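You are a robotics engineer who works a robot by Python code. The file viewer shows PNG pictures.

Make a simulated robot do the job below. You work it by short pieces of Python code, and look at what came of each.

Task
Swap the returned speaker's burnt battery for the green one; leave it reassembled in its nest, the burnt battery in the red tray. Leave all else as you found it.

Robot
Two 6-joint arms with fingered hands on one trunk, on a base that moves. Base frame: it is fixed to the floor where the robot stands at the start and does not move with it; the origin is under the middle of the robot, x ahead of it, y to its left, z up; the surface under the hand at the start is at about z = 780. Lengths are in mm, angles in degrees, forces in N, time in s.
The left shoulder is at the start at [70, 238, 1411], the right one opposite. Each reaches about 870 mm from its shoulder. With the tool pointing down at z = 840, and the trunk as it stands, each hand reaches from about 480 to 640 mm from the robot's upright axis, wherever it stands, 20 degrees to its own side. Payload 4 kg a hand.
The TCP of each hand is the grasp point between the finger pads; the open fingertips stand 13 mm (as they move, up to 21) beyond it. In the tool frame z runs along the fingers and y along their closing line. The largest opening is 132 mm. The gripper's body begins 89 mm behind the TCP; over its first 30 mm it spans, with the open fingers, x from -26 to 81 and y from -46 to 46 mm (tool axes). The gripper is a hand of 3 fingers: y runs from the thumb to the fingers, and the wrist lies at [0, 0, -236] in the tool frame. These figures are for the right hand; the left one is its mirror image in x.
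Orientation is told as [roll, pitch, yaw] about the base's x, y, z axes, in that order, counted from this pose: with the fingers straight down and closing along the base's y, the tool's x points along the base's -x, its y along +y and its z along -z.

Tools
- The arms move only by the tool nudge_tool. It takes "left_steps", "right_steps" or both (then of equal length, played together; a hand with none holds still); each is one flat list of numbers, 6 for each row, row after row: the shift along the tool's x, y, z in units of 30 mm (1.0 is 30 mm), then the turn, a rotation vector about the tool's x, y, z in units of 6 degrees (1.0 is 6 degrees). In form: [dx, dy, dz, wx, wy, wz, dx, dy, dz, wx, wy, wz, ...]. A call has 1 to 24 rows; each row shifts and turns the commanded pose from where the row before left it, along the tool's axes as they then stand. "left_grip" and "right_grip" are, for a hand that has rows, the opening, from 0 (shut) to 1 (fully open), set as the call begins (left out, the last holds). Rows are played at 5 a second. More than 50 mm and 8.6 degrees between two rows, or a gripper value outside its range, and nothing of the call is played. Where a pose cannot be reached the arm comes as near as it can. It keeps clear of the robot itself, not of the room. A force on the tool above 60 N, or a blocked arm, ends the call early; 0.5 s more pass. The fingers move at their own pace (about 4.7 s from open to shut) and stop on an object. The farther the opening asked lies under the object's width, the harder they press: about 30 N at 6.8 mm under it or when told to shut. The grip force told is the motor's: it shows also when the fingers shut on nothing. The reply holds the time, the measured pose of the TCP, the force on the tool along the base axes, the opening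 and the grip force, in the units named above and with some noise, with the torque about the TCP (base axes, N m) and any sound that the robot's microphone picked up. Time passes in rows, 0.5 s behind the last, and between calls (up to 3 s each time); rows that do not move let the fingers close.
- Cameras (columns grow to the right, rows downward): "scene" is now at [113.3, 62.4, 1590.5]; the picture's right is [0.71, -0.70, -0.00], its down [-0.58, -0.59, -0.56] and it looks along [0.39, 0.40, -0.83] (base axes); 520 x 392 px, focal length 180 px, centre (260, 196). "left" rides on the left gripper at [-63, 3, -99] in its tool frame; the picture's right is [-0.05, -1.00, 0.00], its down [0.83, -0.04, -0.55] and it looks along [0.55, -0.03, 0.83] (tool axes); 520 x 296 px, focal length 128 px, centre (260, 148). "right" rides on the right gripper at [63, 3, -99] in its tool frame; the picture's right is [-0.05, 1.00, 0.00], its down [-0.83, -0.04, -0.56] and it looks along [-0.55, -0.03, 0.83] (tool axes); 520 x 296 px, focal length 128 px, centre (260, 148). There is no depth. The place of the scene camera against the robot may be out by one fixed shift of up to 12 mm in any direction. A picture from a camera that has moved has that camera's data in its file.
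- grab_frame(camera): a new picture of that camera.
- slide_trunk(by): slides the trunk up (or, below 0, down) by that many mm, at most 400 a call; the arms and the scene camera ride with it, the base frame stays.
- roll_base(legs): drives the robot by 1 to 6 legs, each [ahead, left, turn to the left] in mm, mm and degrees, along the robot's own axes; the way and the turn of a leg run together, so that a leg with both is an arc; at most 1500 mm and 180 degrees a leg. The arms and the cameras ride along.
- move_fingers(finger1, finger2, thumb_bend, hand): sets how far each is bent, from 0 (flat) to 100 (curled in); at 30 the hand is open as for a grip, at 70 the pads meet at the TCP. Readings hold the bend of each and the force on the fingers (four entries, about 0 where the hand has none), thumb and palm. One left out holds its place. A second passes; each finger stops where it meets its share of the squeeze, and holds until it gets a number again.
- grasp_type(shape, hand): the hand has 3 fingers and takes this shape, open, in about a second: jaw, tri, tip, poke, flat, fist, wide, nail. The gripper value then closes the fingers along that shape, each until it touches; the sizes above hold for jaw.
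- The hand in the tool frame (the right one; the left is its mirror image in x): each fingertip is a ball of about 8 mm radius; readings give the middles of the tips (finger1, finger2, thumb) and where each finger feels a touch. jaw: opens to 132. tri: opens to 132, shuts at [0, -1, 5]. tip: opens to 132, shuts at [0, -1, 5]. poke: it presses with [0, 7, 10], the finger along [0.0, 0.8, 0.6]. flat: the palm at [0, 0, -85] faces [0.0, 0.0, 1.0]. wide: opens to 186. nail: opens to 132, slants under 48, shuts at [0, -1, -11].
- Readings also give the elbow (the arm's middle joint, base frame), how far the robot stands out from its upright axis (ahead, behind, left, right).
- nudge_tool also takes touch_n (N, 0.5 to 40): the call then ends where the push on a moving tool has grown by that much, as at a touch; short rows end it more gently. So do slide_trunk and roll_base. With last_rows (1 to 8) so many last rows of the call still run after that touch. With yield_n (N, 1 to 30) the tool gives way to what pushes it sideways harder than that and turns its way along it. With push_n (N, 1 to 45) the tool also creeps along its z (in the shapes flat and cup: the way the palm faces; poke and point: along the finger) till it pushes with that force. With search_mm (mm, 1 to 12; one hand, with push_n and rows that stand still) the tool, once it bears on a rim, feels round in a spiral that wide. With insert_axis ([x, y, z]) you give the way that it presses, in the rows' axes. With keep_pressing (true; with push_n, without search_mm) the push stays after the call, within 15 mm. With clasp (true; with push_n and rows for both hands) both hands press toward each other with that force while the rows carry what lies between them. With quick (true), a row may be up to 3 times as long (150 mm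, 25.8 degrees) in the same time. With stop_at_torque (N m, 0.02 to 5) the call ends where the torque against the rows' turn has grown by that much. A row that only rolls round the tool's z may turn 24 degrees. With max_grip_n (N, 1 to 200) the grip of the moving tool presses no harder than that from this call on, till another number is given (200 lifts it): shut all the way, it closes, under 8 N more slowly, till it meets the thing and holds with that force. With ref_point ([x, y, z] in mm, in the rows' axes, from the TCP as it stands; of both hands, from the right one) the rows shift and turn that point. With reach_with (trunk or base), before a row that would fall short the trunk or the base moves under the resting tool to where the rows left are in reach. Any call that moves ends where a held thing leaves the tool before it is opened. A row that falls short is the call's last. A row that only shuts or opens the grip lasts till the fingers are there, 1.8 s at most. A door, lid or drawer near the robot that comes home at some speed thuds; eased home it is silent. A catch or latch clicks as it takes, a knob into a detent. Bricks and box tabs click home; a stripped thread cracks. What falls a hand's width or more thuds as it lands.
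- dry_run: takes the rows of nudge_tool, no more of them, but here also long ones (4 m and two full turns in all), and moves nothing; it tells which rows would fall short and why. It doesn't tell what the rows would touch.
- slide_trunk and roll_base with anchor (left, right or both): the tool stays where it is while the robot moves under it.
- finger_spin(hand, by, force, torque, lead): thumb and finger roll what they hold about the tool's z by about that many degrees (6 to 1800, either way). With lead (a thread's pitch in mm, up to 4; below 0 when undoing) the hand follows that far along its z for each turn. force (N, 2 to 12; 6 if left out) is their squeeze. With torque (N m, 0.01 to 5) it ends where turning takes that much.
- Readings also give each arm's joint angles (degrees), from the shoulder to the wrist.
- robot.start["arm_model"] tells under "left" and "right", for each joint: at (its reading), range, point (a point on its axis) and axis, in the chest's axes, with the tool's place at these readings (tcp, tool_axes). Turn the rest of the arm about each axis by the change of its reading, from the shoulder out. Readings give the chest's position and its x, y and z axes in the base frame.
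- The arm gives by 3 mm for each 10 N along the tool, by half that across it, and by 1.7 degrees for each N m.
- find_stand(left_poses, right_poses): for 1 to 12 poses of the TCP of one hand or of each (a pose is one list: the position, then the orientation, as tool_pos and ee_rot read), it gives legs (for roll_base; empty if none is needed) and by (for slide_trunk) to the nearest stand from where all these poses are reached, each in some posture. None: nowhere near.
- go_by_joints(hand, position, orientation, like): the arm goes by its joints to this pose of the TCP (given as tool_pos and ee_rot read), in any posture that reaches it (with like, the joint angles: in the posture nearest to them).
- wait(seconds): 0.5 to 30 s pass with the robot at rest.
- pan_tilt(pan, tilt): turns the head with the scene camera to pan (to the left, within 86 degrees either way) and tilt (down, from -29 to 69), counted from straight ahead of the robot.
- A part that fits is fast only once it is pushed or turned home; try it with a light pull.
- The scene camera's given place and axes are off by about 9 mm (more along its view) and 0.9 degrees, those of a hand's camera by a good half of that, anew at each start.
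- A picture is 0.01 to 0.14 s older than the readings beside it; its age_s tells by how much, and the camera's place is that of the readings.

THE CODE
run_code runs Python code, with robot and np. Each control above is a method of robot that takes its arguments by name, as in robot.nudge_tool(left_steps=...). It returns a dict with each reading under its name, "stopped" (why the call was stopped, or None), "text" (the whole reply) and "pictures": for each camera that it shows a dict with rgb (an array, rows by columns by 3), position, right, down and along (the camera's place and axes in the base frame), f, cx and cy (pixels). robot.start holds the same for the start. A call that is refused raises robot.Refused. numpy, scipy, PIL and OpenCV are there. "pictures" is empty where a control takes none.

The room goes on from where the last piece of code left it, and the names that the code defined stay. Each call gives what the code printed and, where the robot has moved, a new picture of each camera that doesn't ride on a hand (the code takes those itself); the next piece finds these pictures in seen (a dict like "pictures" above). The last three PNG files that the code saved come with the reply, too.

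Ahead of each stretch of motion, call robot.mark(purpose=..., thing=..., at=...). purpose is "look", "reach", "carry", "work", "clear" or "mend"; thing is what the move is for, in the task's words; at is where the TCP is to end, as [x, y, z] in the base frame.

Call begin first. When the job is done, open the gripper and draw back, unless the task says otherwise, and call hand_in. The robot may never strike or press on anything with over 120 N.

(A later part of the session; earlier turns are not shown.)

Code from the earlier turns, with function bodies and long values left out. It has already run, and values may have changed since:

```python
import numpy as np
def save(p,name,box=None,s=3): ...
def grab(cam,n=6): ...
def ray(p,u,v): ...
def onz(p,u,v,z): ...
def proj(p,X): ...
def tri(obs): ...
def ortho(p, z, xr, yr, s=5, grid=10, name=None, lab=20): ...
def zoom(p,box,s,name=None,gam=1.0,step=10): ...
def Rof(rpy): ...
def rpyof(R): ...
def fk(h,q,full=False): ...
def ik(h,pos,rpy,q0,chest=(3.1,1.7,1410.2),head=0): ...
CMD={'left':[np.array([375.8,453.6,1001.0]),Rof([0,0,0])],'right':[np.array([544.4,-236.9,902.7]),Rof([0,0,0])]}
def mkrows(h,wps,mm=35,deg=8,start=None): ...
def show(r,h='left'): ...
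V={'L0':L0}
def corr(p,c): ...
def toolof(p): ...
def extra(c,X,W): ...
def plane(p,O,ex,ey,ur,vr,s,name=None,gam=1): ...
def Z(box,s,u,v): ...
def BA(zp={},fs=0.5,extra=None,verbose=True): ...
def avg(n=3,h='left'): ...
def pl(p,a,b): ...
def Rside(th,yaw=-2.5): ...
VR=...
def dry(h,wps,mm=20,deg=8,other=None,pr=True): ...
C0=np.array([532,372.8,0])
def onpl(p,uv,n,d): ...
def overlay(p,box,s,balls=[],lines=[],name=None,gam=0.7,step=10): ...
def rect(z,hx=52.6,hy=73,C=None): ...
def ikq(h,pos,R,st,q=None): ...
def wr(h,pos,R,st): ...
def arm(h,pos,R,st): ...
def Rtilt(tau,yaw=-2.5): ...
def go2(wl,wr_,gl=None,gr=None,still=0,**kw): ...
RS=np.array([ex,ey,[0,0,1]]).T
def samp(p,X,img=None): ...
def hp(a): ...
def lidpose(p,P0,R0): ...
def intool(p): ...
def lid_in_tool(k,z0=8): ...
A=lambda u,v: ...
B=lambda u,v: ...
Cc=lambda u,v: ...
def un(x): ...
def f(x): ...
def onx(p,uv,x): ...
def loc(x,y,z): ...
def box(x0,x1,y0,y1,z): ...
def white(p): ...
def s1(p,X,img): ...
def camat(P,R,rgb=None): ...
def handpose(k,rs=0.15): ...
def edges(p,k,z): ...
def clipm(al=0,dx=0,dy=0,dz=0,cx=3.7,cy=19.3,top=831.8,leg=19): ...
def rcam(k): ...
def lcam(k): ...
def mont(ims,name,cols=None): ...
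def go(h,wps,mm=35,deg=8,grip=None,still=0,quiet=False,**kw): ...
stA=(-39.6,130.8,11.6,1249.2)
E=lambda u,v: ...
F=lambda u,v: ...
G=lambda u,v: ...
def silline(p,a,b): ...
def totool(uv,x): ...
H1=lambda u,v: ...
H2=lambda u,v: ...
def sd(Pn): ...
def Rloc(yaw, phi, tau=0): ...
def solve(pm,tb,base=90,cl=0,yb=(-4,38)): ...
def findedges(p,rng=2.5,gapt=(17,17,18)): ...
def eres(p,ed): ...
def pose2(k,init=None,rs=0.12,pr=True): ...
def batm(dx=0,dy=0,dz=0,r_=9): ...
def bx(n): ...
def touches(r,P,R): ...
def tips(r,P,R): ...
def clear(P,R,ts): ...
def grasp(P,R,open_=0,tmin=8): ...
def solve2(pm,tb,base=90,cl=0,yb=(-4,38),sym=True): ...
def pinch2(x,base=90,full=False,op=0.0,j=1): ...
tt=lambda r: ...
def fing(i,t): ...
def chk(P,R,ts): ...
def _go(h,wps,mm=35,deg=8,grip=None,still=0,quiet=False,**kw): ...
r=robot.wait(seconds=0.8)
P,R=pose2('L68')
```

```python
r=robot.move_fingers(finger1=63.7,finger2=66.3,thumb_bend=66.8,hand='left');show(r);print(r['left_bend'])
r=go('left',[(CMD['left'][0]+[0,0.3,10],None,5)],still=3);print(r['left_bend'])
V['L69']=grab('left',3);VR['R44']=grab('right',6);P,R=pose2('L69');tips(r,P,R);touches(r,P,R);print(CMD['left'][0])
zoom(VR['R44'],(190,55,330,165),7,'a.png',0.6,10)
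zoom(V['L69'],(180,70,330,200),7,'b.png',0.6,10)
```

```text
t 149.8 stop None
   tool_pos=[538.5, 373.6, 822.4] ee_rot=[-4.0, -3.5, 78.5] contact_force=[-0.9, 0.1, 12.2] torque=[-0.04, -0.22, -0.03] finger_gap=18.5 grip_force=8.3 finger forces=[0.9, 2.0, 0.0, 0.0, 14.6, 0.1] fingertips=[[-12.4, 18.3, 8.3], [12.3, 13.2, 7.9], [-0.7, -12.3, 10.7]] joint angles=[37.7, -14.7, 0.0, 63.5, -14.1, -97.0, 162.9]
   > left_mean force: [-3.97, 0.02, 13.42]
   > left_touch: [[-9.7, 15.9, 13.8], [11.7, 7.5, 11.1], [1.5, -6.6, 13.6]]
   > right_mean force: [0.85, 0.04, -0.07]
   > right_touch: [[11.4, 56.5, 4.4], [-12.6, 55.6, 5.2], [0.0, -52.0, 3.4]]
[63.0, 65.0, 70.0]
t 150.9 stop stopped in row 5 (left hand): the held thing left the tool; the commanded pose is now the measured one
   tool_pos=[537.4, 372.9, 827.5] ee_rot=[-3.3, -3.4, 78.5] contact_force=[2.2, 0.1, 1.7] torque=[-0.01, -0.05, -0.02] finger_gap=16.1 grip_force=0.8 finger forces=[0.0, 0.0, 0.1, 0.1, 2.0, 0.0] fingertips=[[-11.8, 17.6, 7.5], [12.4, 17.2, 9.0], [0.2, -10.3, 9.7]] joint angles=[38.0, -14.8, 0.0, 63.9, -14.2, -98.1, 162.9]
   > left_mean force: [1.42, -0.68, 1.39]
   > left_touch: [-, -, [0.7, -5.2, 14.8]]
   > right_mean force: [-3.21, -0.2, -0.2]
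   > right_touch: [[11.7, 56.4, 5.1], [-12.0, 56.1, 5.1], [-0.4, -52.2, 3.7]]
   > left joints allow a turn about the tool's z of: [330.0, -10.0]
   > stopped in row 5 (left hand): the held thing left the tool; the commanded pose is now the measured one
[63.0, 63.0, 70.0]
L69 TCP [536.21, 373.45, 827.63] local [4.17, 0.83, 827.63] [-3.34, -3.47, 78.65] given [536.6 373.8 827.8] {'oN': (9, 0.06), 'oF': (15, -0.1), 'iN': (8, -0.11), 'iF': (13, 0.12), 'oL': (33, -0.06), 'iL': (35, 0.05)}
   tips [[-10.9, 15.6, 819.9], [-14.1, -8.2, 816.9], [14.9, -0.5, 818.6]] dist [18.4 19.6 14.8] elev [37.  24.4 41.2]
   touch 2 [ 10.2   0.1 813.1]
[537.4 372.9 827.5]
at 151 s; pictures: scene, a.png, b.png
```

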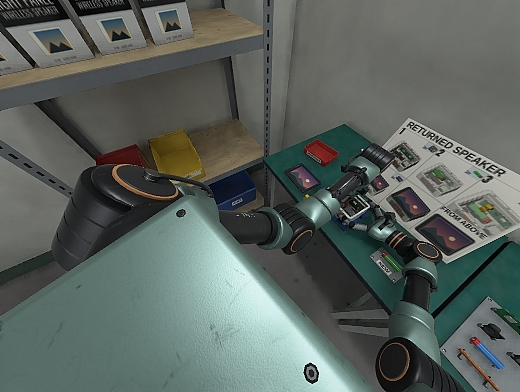

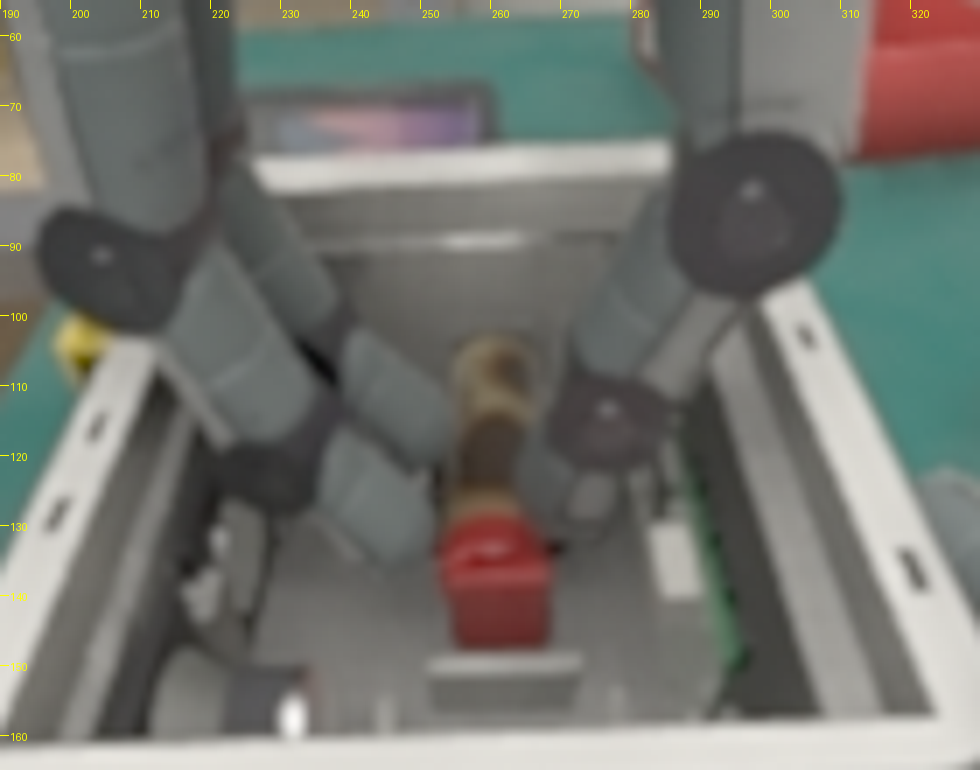

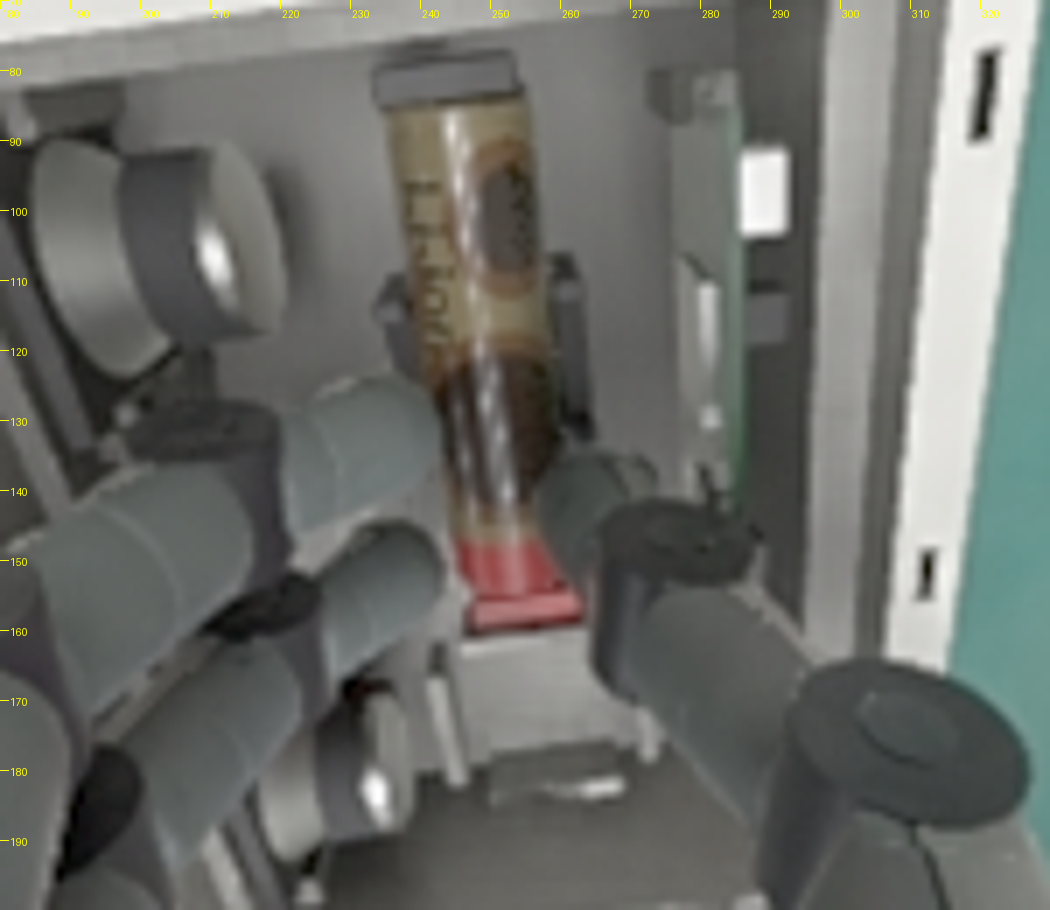

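```python
r=robot.move_fingers(finger1=63.5,finger2=66.4,thumb_bend=66.2,hand='left');show(r);print(r['left_bend'])
r=robot.wait(seconds=0.5);show(r);print(r['left_bend'])
V['L70']=grab('left',6);VR['R45']=grab('right',6);P,R=pose2('L70');tips(r,P,R);touches(r,P,R);print(CMD['left'][0])
zoom(VR['R45'],(190,55,330,165),7,'a.png',0.6,10)
zoom(V['L70'],(180,70,330,200),7,'b.png',0.6,10)
CT=camat(np.zeros(3),np.eye(3))
def intool(u,v,x,box=(180,70),s=7):
    u=box[0]+u/s;v=box[1]+v/s
    d=np.array(CT['along'])+(u-CT['cx'])/CT['f']*np.array(CT['right'])+(v-CT['cy'])/CT['f']*np.array(CT['down']);o=np.array(CT['position'])
    return o+d*(x-o[0])/d[0]
for k,uv,t in (('L69',(680,543),(-10.3,9.7)),('L68',(662,543),(-7.6,9.4)),('L66',(720,548),(-14.2,8)),('L53',(750,577),(-13.2,-0.2)),('L55',(735,562),(-14.1,4.2)),('L52',(680,566),(-7.5,2.2))):
    for x in (-9,-11):
        q=intool(*uv,x);d=q[1:]-t;print(k,q,round(np.linalg.norm(d),1),round(np.degrees(np.arctan2(-d[0],-d[1])),1),end=' | ')
    print()
```

```text
t 152.2 stop None
   tool_pos=[537.4, 372.7, 827.7] ee_rot=[-3.3, -3.4, 78.5] contact_force=[0.6, -1.5, 0.0] torque=[-0.04, 0.02, 0.04] finger_gap=19.8 grip_force=0.0 finger forces=[0.0, 0.0, 0.0, 0.0, 0.0, 0.0] fingertips=[[-11.7, 20.5, 5.2], [11.8, 13.5, 5.1], [0.1, -12.4, 10.4]] joint angles=[38.1, -14.8, 0.0, 63.9, -14.3, -98.3, 162.9]
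   > left_mean force: [-2.2, 0.25, 0.6]
   > right_mean force: [0.2, -0.12, 0.08]
   > right_touch: [[12.0, 56.0, 4.7], [-11.6, 56.0, 5.7], [-0.5, -52.0, 3.6]]
[63.0, 66.0, 70.0]
t 152.7 stop None
   tool_pos=[535.4, 372.5, 826.9] ee_rot=[-3.2, -3.4, 78.5] contact_force=[-0.6, 0.3, -0.4] torque=[0.02, 0.0, -0.05] finger_gap=23.4 grip_force=0.9 finger forces=[0.0, 0.0, 0.0, 0.1, 1.8, 0.1] fingertips=[[-11.7, 20.5, 5.2], [11.8, 13.5, 5.1], [-0.5, -17.7, 3.0]] joint angles=[38.0, -14.8, 0.0, 64.0, -14.3, -98.3, 162.9]
   > left_mean force: [-2.21, 0.26, 0.24]
   > left_touch: [-, -, [-0.8, -28.6, -0.1]]
   > right_mean force: [0.96, -0.28, 0.06]
   > right_touch: [[11.3, 55.3, 4.5], [-11.9, 55.7, 4.8], [-0.1, -52.0, 4.4]]
[63.0, 66.0, 64.0]
L70 TCP [534.93, 373.48, 827.62] local [2.9, 0.81, 827.62] [-3.3, -3.44, 78.65] given [537.2 373.  827.6] {'oN': (9, 0.08), 'oF': (15, -0.09), 'iN': (8, -0.16), 'iF': (13, 0.09), 'oL': (33, -0.06), 'iL': (35, 0.07)}
   tips [[-15.2, 15.8, 822.0], [-11.9, -8.5, 821.0], [20.6, -1.3, 825.7]] dist [23.1 19.9 23.8] elev [34.7 38.  45.1]
   touch 2 [ 31.2  -2.9 829.4]
[537.4 372.9 827.5]
L69 [ -9.  -18.9 -11.8] 23.1 21.9 | L69 [-11.  -18.3 -14.8] 25.8 18.1 | 
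L68 [ -9.  -16.9 -11.9] 23.3 23.5 | L68 [-11.  -16.4 -15. ] 25.9 19.8 | 
L66 [ -9.  -23.3 -12.5] 22.4 24.1 | L66 [-11.  -22.6 -15.5] 25.0 19.6 | 
L53 [ -9.  -25.8 -17.9] 21.7 35.4 | L53 [-11.  -24.9 -20.7] 23.6 29.7 | 
L55 [ -9.  -24.6 -15.1] 22.0 28.5 | L55 [-11.  -23.8 -18.1] 24.3 23.5 | 
L52 [ -9.  -18.4 -16.3] 21.5 30.5 | L52 [-11.  -17.8 -19.2] 23.8 25.8 |
at 153 s; pictures: scene, a.png, b.png
```

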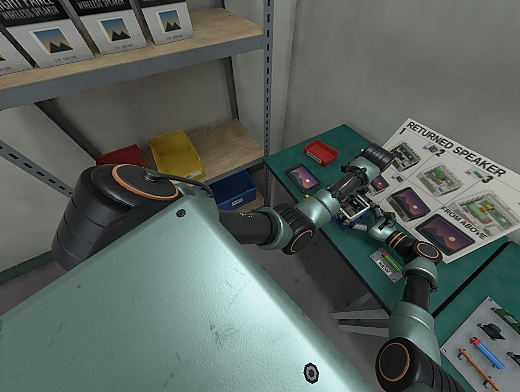

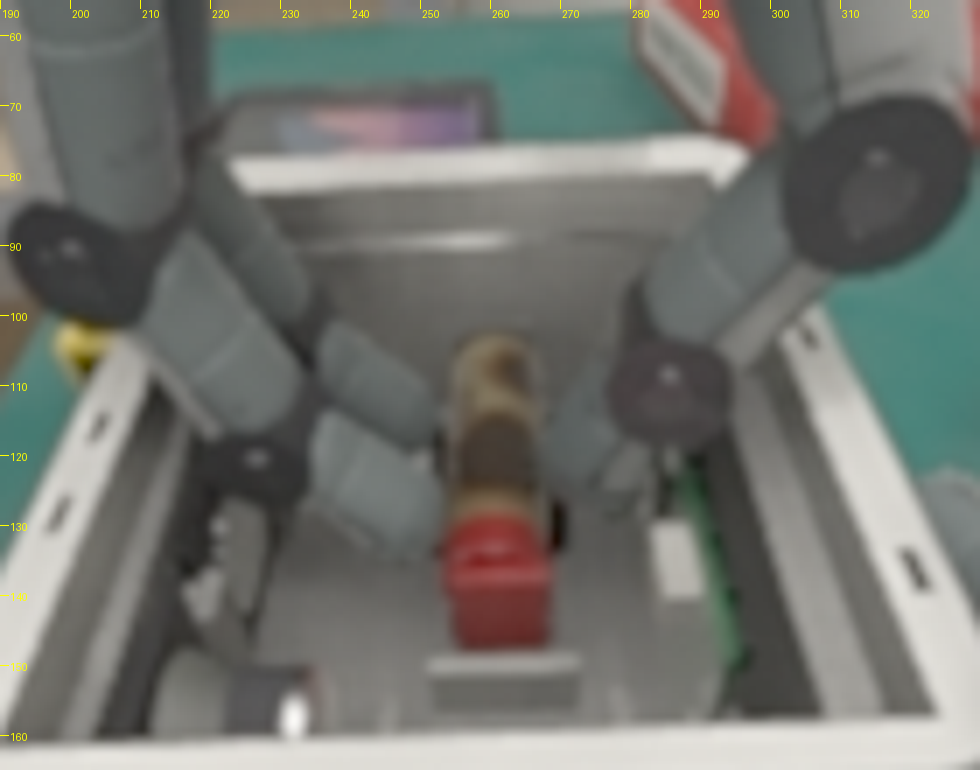

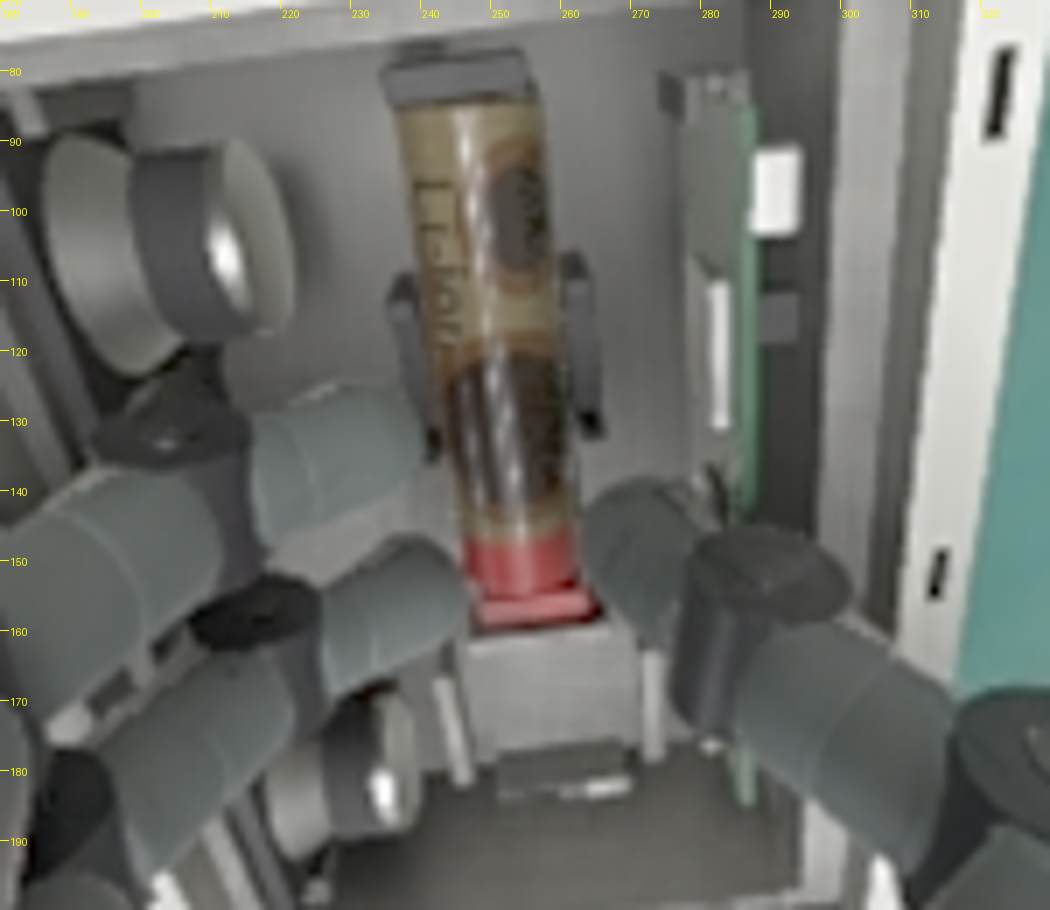

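```python
p=rcam('R45')
# floor height from the red end wall's outer bottom edge, and its top
for nm,uv in (('top outer',(492,572)),('bottom',(492,648))):
    u,v=190+uv[0]/7,55+uv[1]/7
    d=np.array(p['along'])+(u-p['cx'])/p['f']*np.array(p['right'])+(v-p['cy'])/p['f']*np.array(p['down']);o=RS.T@(np.array(p['position'])-C0);d=RS.T@d
    print(nm,[ (o+d*(y-o[1])/d[1]).round(1).tolist() for y in (-16,-18)])
def scis(cx,cy,cz,t2,ang=30,phi=0,tau=0):
    R=Rloc(180-ang,phi,tau);dt=24*np.tan(np.radians(ang))
    return loc(*(np.array([cx,cy,cz])-R@np.array([0,t2+dt/2,5]))),RS@R
PS,RSC=scis(3.8,-2,810,45.6);print(PS,rpyof(RSC),RS.T@(PS-C0),arm('left',PS,RSC,stA),arm('left',PS+[0,0,70],RSC,stA))
for q in ([-12,74,5],[-12,59.4,5],[12,45.6,5],[0,-75,4]): print(RS.T@(PS+RSC@np.array(q)-C0))
P1=loc(2,6,868)
wpA=[(loc(2,1,845),None,18),(P1,RS@Rloc(81,1,0),25)]
n=13;wpB=[]
for i in range(1,n+1):
    u=i/n;wpB.append((P1+(PS+[3.4,0,62]-P1)*min(1,u*1.5),RS@Rloc(81-291*u,1-u,0),100))
print(CMD['left'][0],rpyof(CMD['left'][1]))
dry('left',wpA+wpB+[(PS,None,20)],deg=24)
zoom(V['L21'],(100,60,420,240),4,'a.png',0.6,20)
```

```text
top outer [[3.1, -16.0, 816.8], [3.1, -18.0, 818.7]]
bottom [[2.4, -16.0, 798.2], [2.4, -18.0, 800.5]]
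[563.9 414.9 815. ] [  0.    0.  147.5] [ 30.1  43.5 815. ] [619.5  51.5  -7.8  10.8] [600.7  52.1  -8.4  10.4]
[-17.3 -14.6 810. ]
[-10.  -2. 810.]
[ 17.7  -2.  810. ]
[ 67.6 108.4 811. ]
[537.4 372.9 827.5] [-3.1 -3.3 78.7]
19 every row is in reach
at 153 s; pictures: scene, a.png
```

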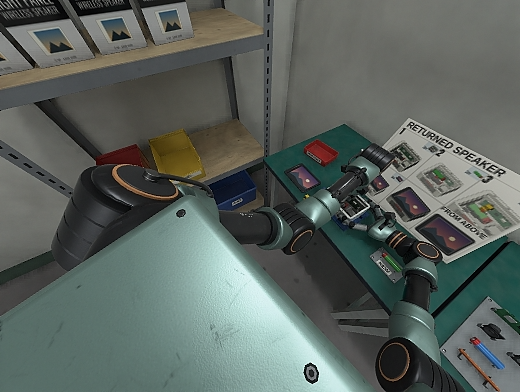

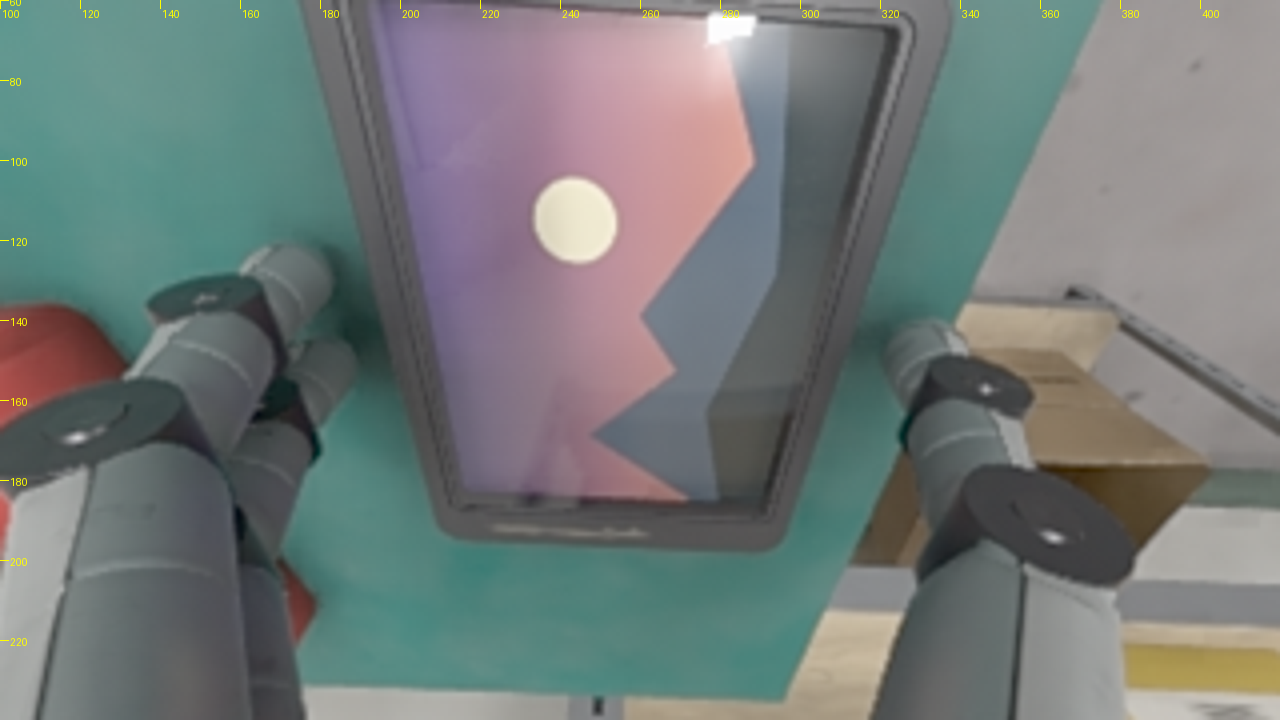

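```python
robot.mark(purpose='mend',thing='burnt battery',at=[float(v) for v in PS])
CMD['left']=[np.array([536.3,373.3,827.4]),CMD['left'][1]]
r=go('left',wpA,quiet=True)
r=go('left',wpB,deg=24,grip=1,quick=True)
r=robot.move_fingers(finger1=30,finger2=47.2,hand='left');show(r);print(r['left_bend'])
V['L71']=grab('left',6);VR['R46']=grab('right',6)
zoom(V['L71'],(60,0,460,296),3,'a.png',0.7,20)
zoom(VR['R46'],(160,0,360,165),5,'b.png',0.6,10)
```

```text
t 156.7 stop None
   tool_pos=[568.2, 415.2, 877.9] ee_rot=[0.0, 0.2, 147.3] contact_force=[-0.5, 0.0, -0.3] torque=[0.01, -0.01, 0.03] finger_gap=130.2 grip_force=0.0 finger forces=[0.1, 0.0, 0.1, 0.0, 0.1, 0.0] fingertips=[[-12.1, 74.2, 4.8], [12.6, 74.0, 4.8], [0.3, -75.2, 4.5]] joint angles=[52.4, -8.5, 0.0, 49.0, -5.1, -101.4, -128.6]
   > right_touch: [[11.6, 55.7, 5.5], [-12.0, 56.7, 4.7], [-0.1, -51.7, 3.2]]
   > left joints allow a turn about the tool's z of: [40.0, -300.0]
t 158.0 stop None
   tool_pos=[568.2, 415.3, 877.8] ee_rot=[-0.4, 0.3, 147.4] contact_force=[-0.3, -0.2, -0.2] torque=[-0.01, 0.0, 0.01] finger_gap=134.5 grip_force=0.0 finger forces=[0.0, 0.0, 0.0, 0.0, 0.1, 0.1] fingertips=[[-12.1, 74.2, 4.8], [12.4, 46.0, 4.9], [0.3, -75.2, 4.5]] joint angles=[52.1, -8.7, 0.0, 49.5, -5.7, -101.3, -128.6]
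   > left_mean force: [-0.04, 0.13, 0.09]
   > right_mean force: [0.02, 0.39, 1.21]
   > right_touch: [[11.9, 56.1, 4.8], [-11.8, 56.4, 5.5], [-0.9, -51.8, 4.2]]
[30.0, 47.0, 31.0]
at 158 s; pictures: scene, a.png, b.png
```

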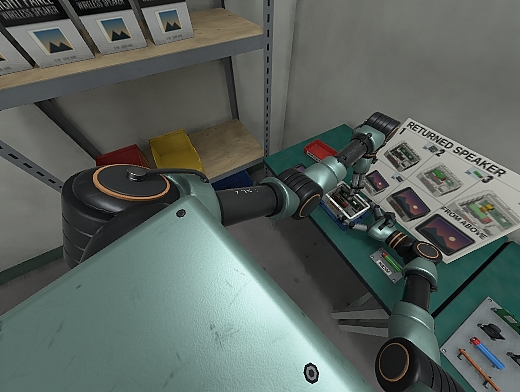

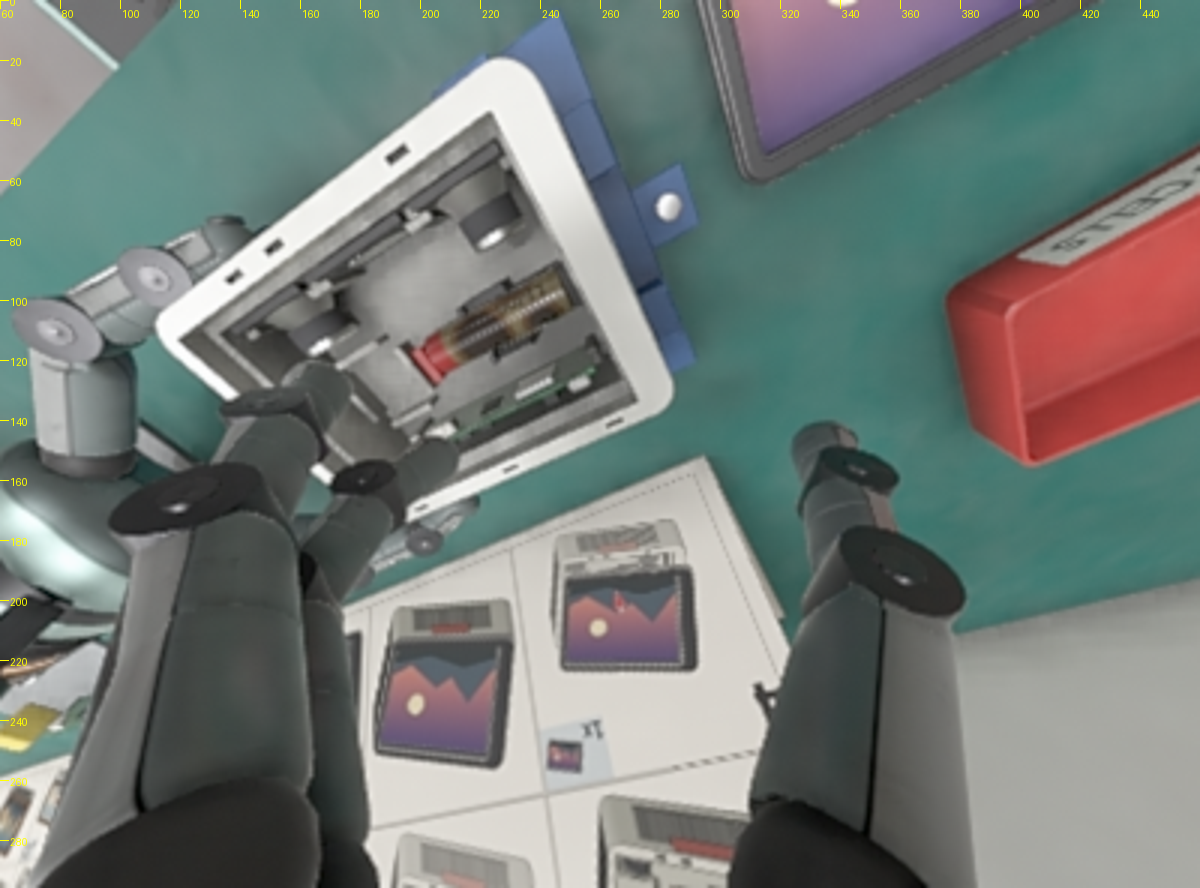

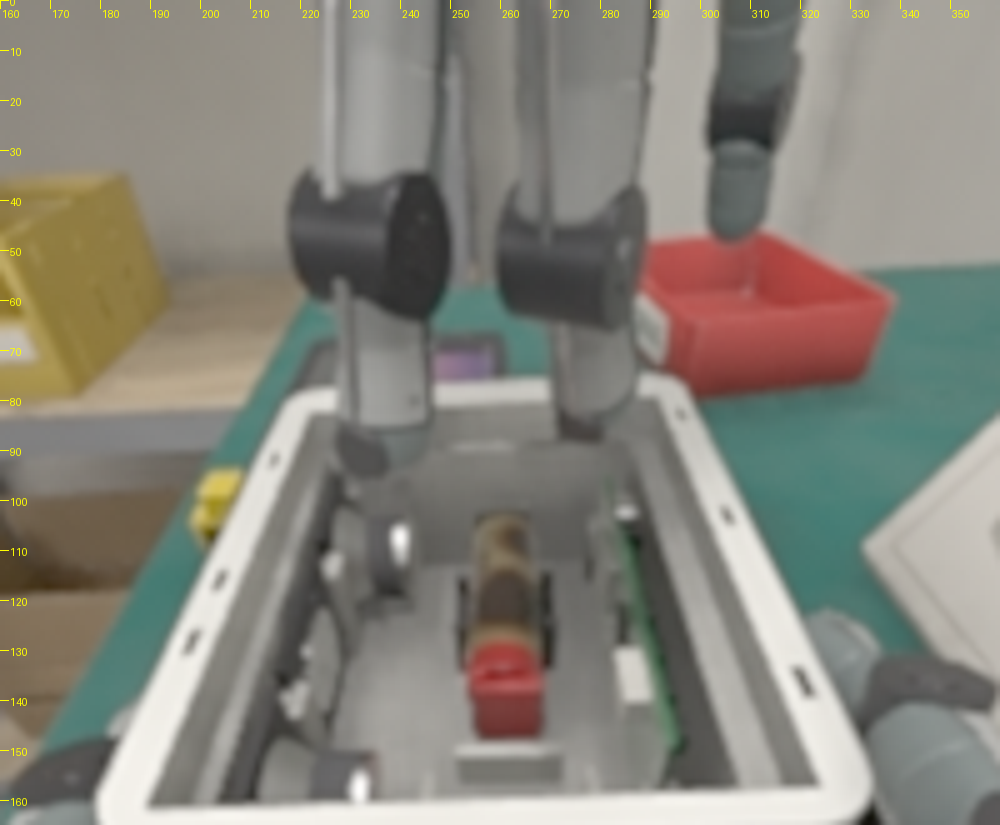

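```python
P,R=pose2('L71');tips(r,P,R)
print(intool(262,402,-20,(60,0),3),intool(183,497,-21,(60,0),3),intool(365,478,4,(60,0),3))
robot.mark(purpose='reach',thing='burnt battery',at=[float(v) for v in PS])
tg=PS+RS@np.array([3.6,0,16]);d=tg-P;print(d)
r=go('left',[(CMD['left'][0]+d,None,16)],still=1)
V['L72']=grab('left',6);VR['R47']=grab('right',6);P,R=pose2('L72');tips(r,P,R)
T=[P+R@np.array(q) for q in r['left_fingertips']]
overlay(lcam('L72'),(120,60,300,200),6,[(q,7.5) for q in T],batm(dz=-1.8),'a.png',0.6)
overlay(rcam('R47'),(200,55,330,165),8,[(q,7.5) for q in T],batm(dz=-1.8),'b.png',0.6)
```

```text
L71 TCP [568.13, 414.75, 875.95] local [34.27, 43.49, 875.95] [-0.18, 0.13, 147.54] given [568.2 415.3 876.8] {'oN': (49, 0.11), 'iN': (49, -0.13), 'oL': (31, 0.29), 'iL': (29, -0.51)}
   tips [[-13.3, -14.7, 870.9], [22.1, -2.5, 870.9], [72.1, 108.5, 871.7]] dist [64.4 64.8 92.8] elev [74.6 73.6 42.6]
[-20.   71.3 -18.3] [-21.   59.5 -50.7] [  4.   57.1 -14.8]
[ -0.6   0.  -45. ]
t 158.9 stop None
   tool_pos=[568.5, 416.1, 831.7] ee_rot=[-0.2, 0.1, 147.4] contact_force=[-0.9, 0.9, 0.0] torque=[-0.03, 0.02, 0.0] finger_gap=134.5 grip_force=0.1 finger forces=[0.1, 0.1, 0.0, 0.0, 0.1, 0.0] fingertips=[[-12.1, 74.2, 4.8], [12.4, 46.0, 4.9], [0.3, -75.2, 4.5]] joint angles=[51.5, -8.3, 0.0, 42.7, -5.4, -94.0, -128.2]
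   > right_touch: [[11.2, 56.1, 5.4], [-12.0, 56.9, 5.1], [0.6, -52.3, 3.7]]
   > left joints allow a turn about the tool's z of: [40.0, -300.0]
L72 TCP [567.55, 414.4, 831.82] local [33.7, 43.11, 831.82] [-0.26, 0.11, 147.51] given [568.1 413.8 833.3] {'oN': (44, 0.18), 'iN': (40, -0.19), 'oL': (23, 0.3), 'iL': (21, -0.23)}
   tips [[-13.8, -15.1, 826.7], [21.5, -2.9, 826.7], [71.6, 108.1, 827.7]] dist [25.1 25.2 70.3] elev [45.4 45.4 15.6]
at 159 s; pictures: scene, a.png, b.png
```

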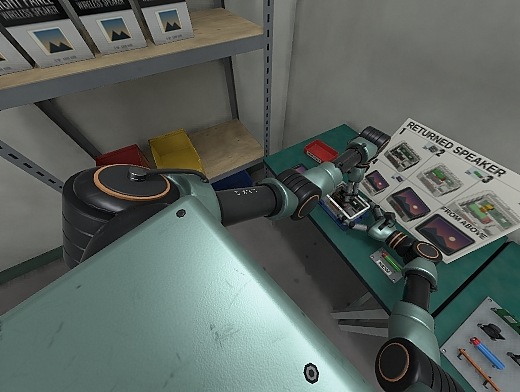

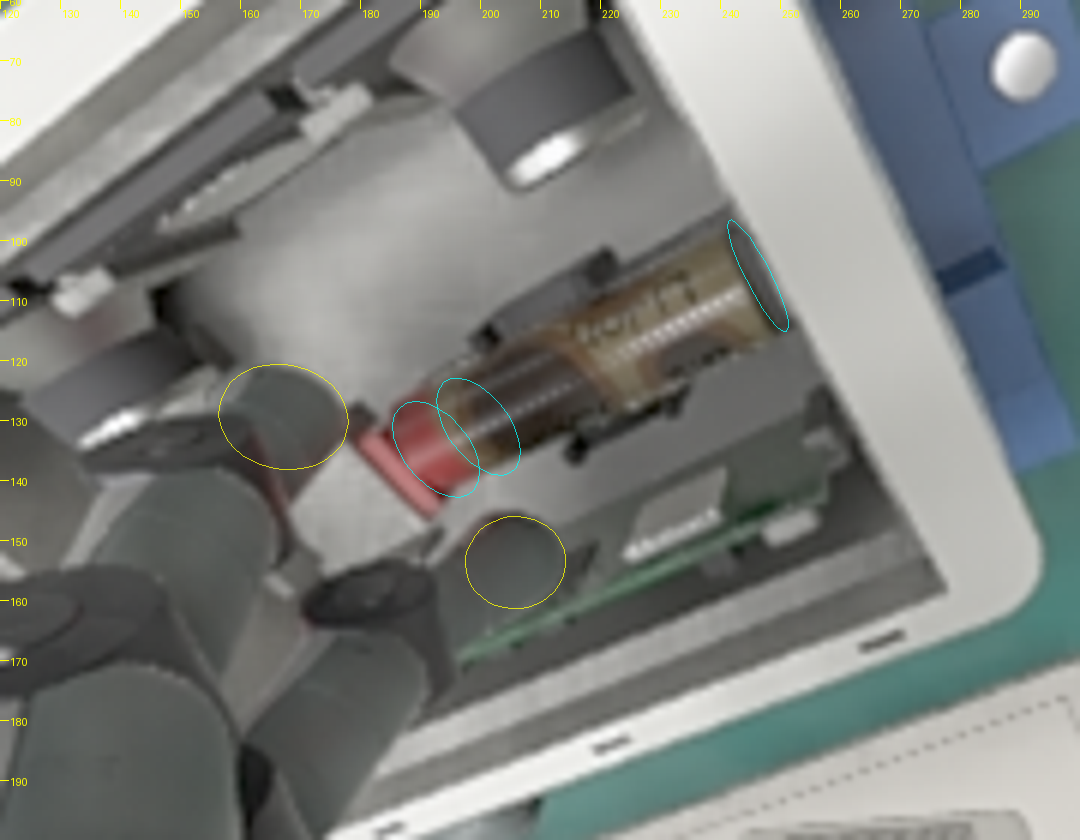

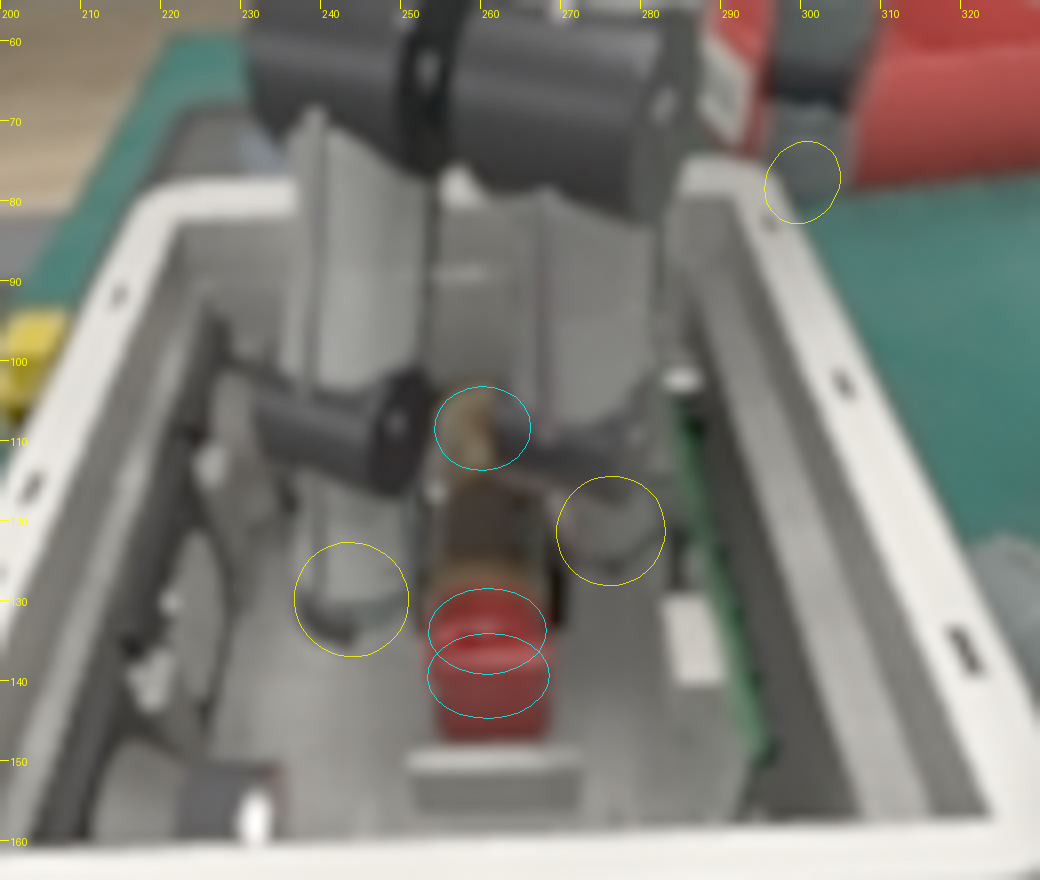

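```python
r=go('left',[(CMD['left'][0]+RS@np.array([0,1.3,-17.3]),None,4.5)],touch_n=3,still=1)
V['L73']=grab('left',6);VR['R48']=grab('right',6);P,R=pose2('L73');tips(r,P,R);touches(r,P,R)
T=[P+R@np.array(q) for q in r['left_fingertips']]
zoom(V['L73'],(110,60,290,200),6,'a.png',0.6,10)
zoom(VR['R48'],(200,55,330,165),8,'b.png',0.6,10)
```

```text
t 160.1 stop None
   tool_pos=[568.7, 417.3, 813.7] ee_rot=[-0.2, 0.1, 147.3] contact_force=[-0.5, 0.2, 0.2] torque=[-0.02, 0.0, -0.04] finger_gap=134.6 grip_force=0.2 finger forces=[0.3, 0.1, 0.1, 0.0, 0.0, 0.0] fingertips=[[-12.1, 74.2, 4.8], [12.4, 46.0, 4.9], [0.3, -75.2, 4.5]] joint angles=[52.0, -8.0, 0.0, 38.6, -5.1, -90.3, -128.1]
   > right_touch: [[11.7, 56.0, 5.2], [-11.9, 56.3, 4.7], [0.2, -52.3, 3.9]]
   > left joints allow a turn about the tool's z of: [40.0, -300.0]
L73 TCP [567.9, 415.94, 814.74] local [33.99, 44.67, 814.74] [-0.23, 0.06, 147.52] given [568.4 417.7 815.4] {'oN': (35, 0.19), 'iN': (33, -0.18), 'oL': (19, 0.16), 'iL': (18, -0.17)}
   tips [[-13.6, -13.5, 809.6], [21.8, -1.4, 809.7], [71.8, 109.7, 810.5]] dist [17.4 18.  68.1] elev [2.7 2.8 1.5]
at 160 s; pictures: scene, a.png, b.png
```

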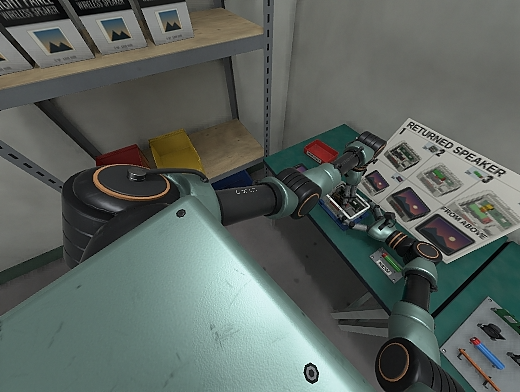

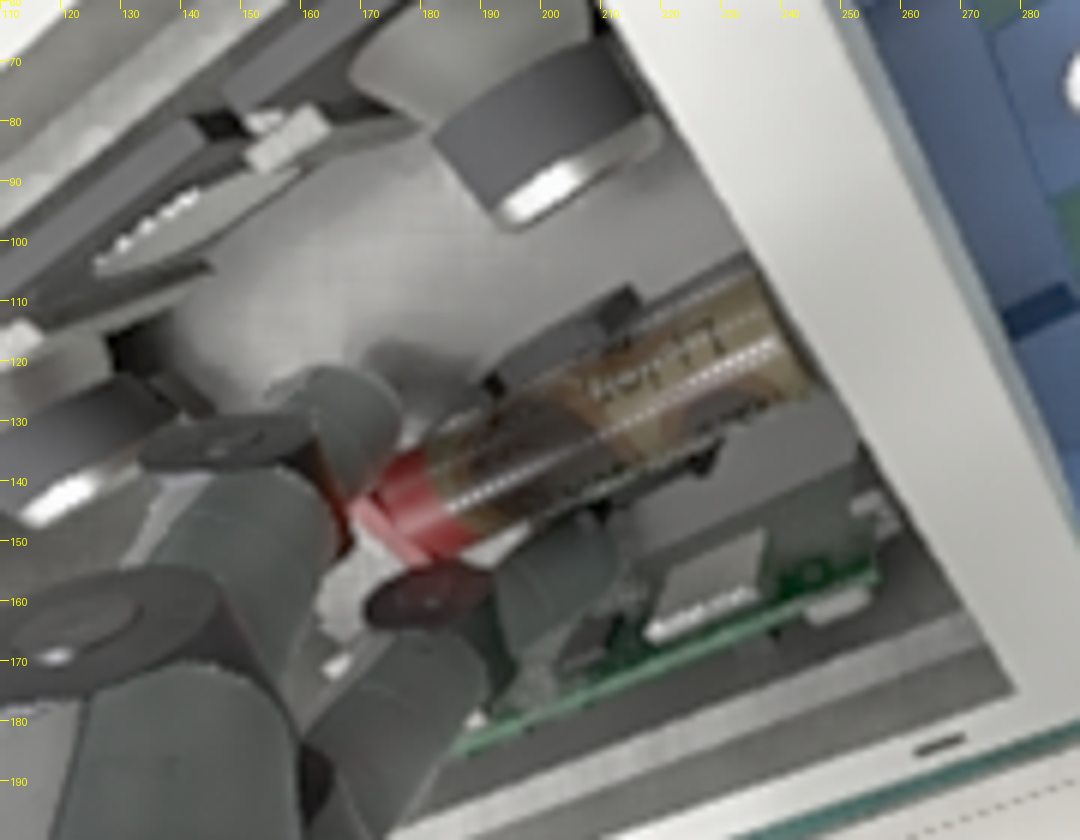

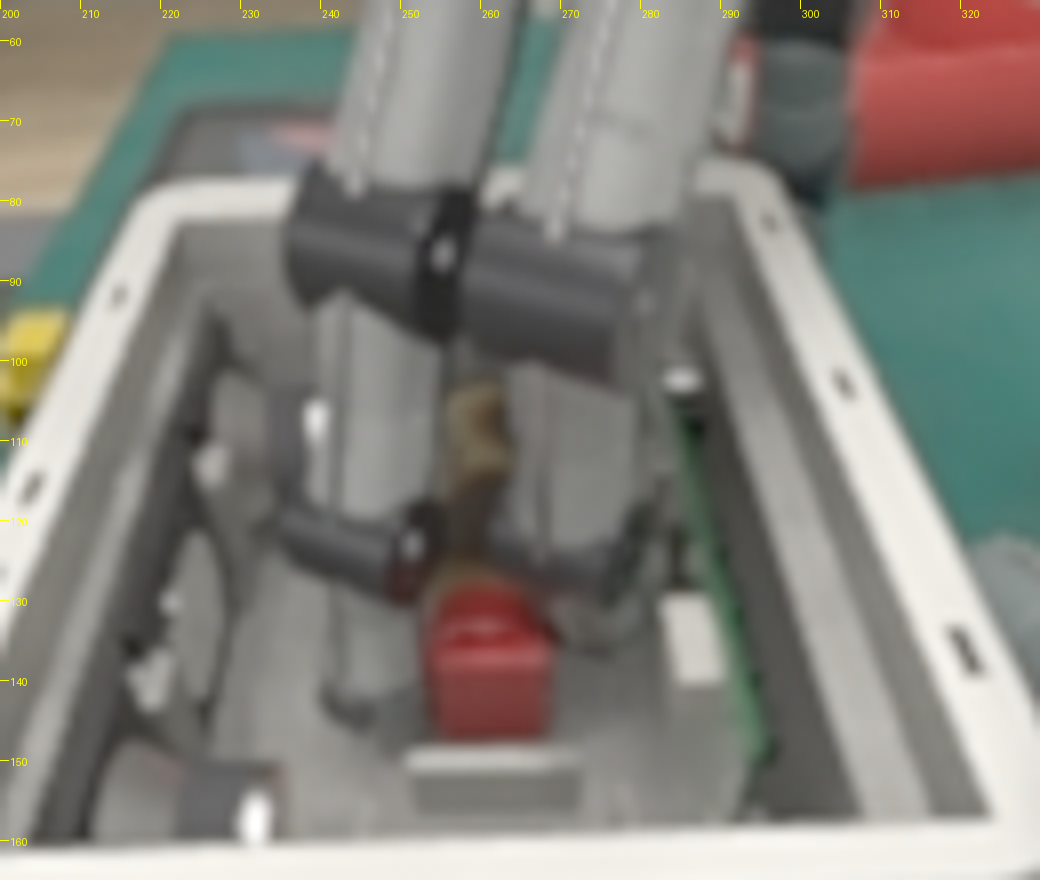

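```python
r=go('left',[(CMD['left'][0]+RS@np.array([-2.8,0,0]),None,1.4)],still=1)
r=robot.move_fingers(finger1=38.5,hand='left');show(r);print(r['left_bend'])
V['L74']=grab('left',6);VR['R49']=grab('right',6);P,R=pose2('L74');tips(r,P,R);touches(r,P,R)
zoom(V['L74'],(110,60,290,200),6,'a.png',0.6,10)
zoom(VR['R49'],(200,55,330,165),8,'b.png',0.6,10)
```

```text
t 161.2 stop None
   tool_pos=[566.0, 416.6, 814.6] ee_rot=[-0.4, 0.2, 147.6] contact_force=[2.5, -1.1, -0.1] torque=[-0.01, -0.02, 0.11] finger_gap=134.5 grip_force=1.5 finger forces=[0.0, 2.6, 0.0, 0.1, 0.1, 0.0] fingertips=[[-12.1, 74.2, 4.8], [12.2, 45.2, 4.6], [0.3, -75.2, 4.5]] joint angles=[50.9, -8.0, 0.0, 40.7, -5.2, -91.2, -128.1]
   > left_touch: [-, [4.5, 47.4, 6.2], -]
   > right_touch: [[11.7, 56.1, 5.5], [-11.9, 56.4, 5.6], [0.4, -52.1, 4.3]]
   > left joints allow a turn about the tool's z of: [40.0, -300.0]
t 162.4 stop None
   tool_pos=[565.2, 415.8, 814.1] ee_rot=[-0.2, 0.1, 147.5] contact_force=[0.2, -2.1, 1.7] torque=[-0.1, 0.04, 0.12] finger_gap=125.4 grip_force=9.1 finger forces=[9.0, 9.1, 0.1, 0.1, 0.0, 0.1] fingertips=[[-11.9, 64.6, 3.7], [10.8, 45.4, 5.3], [0.3, -75.2, 4.5]] joint angles=[50.9, -8.1, 0.0, 40.6, -5.1, -91.4, -128.1]
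   > left_mean force: [2.13, -1.06, 0.34]
   > left_touch: [[-6.6, 61.5, 5.3], [4.9, 47.2, 5.8], -]
   > right_mean force: [-1.27, 0.6, 1.11]
   > right_touch: [[11.8, 56.1, 4.9], [-11.9, 56.3, 5.1], [-0.1, -52.1, 4.4]]
[36.0, 48.0, 32.0]
L74 TCP [565.59, 414.27, 815.23] local [31.75, 42.9, 815.23] [-0.12, 0.23, 147.52] given [565.2 413.8 816.4] {'oN': (35, 0.21), 'iN': (32, -0.19), 'oL': (19, 0.26), 'iL': (17, -0.2)}
   tips [[-10.8, -7.1, 811.3], [18.4, -1.8, 809.9], [69.6, 107.9, 810.9]] dist [14.8 14.7 65.8] elev [9.9 4.2 1.8]
   touch 0 [ -4.7  -7.1 809.8]
   touch 1 [ 12.4  -0.4 809.3]
at 162 s; pictures: scene, a.png, b.png
```

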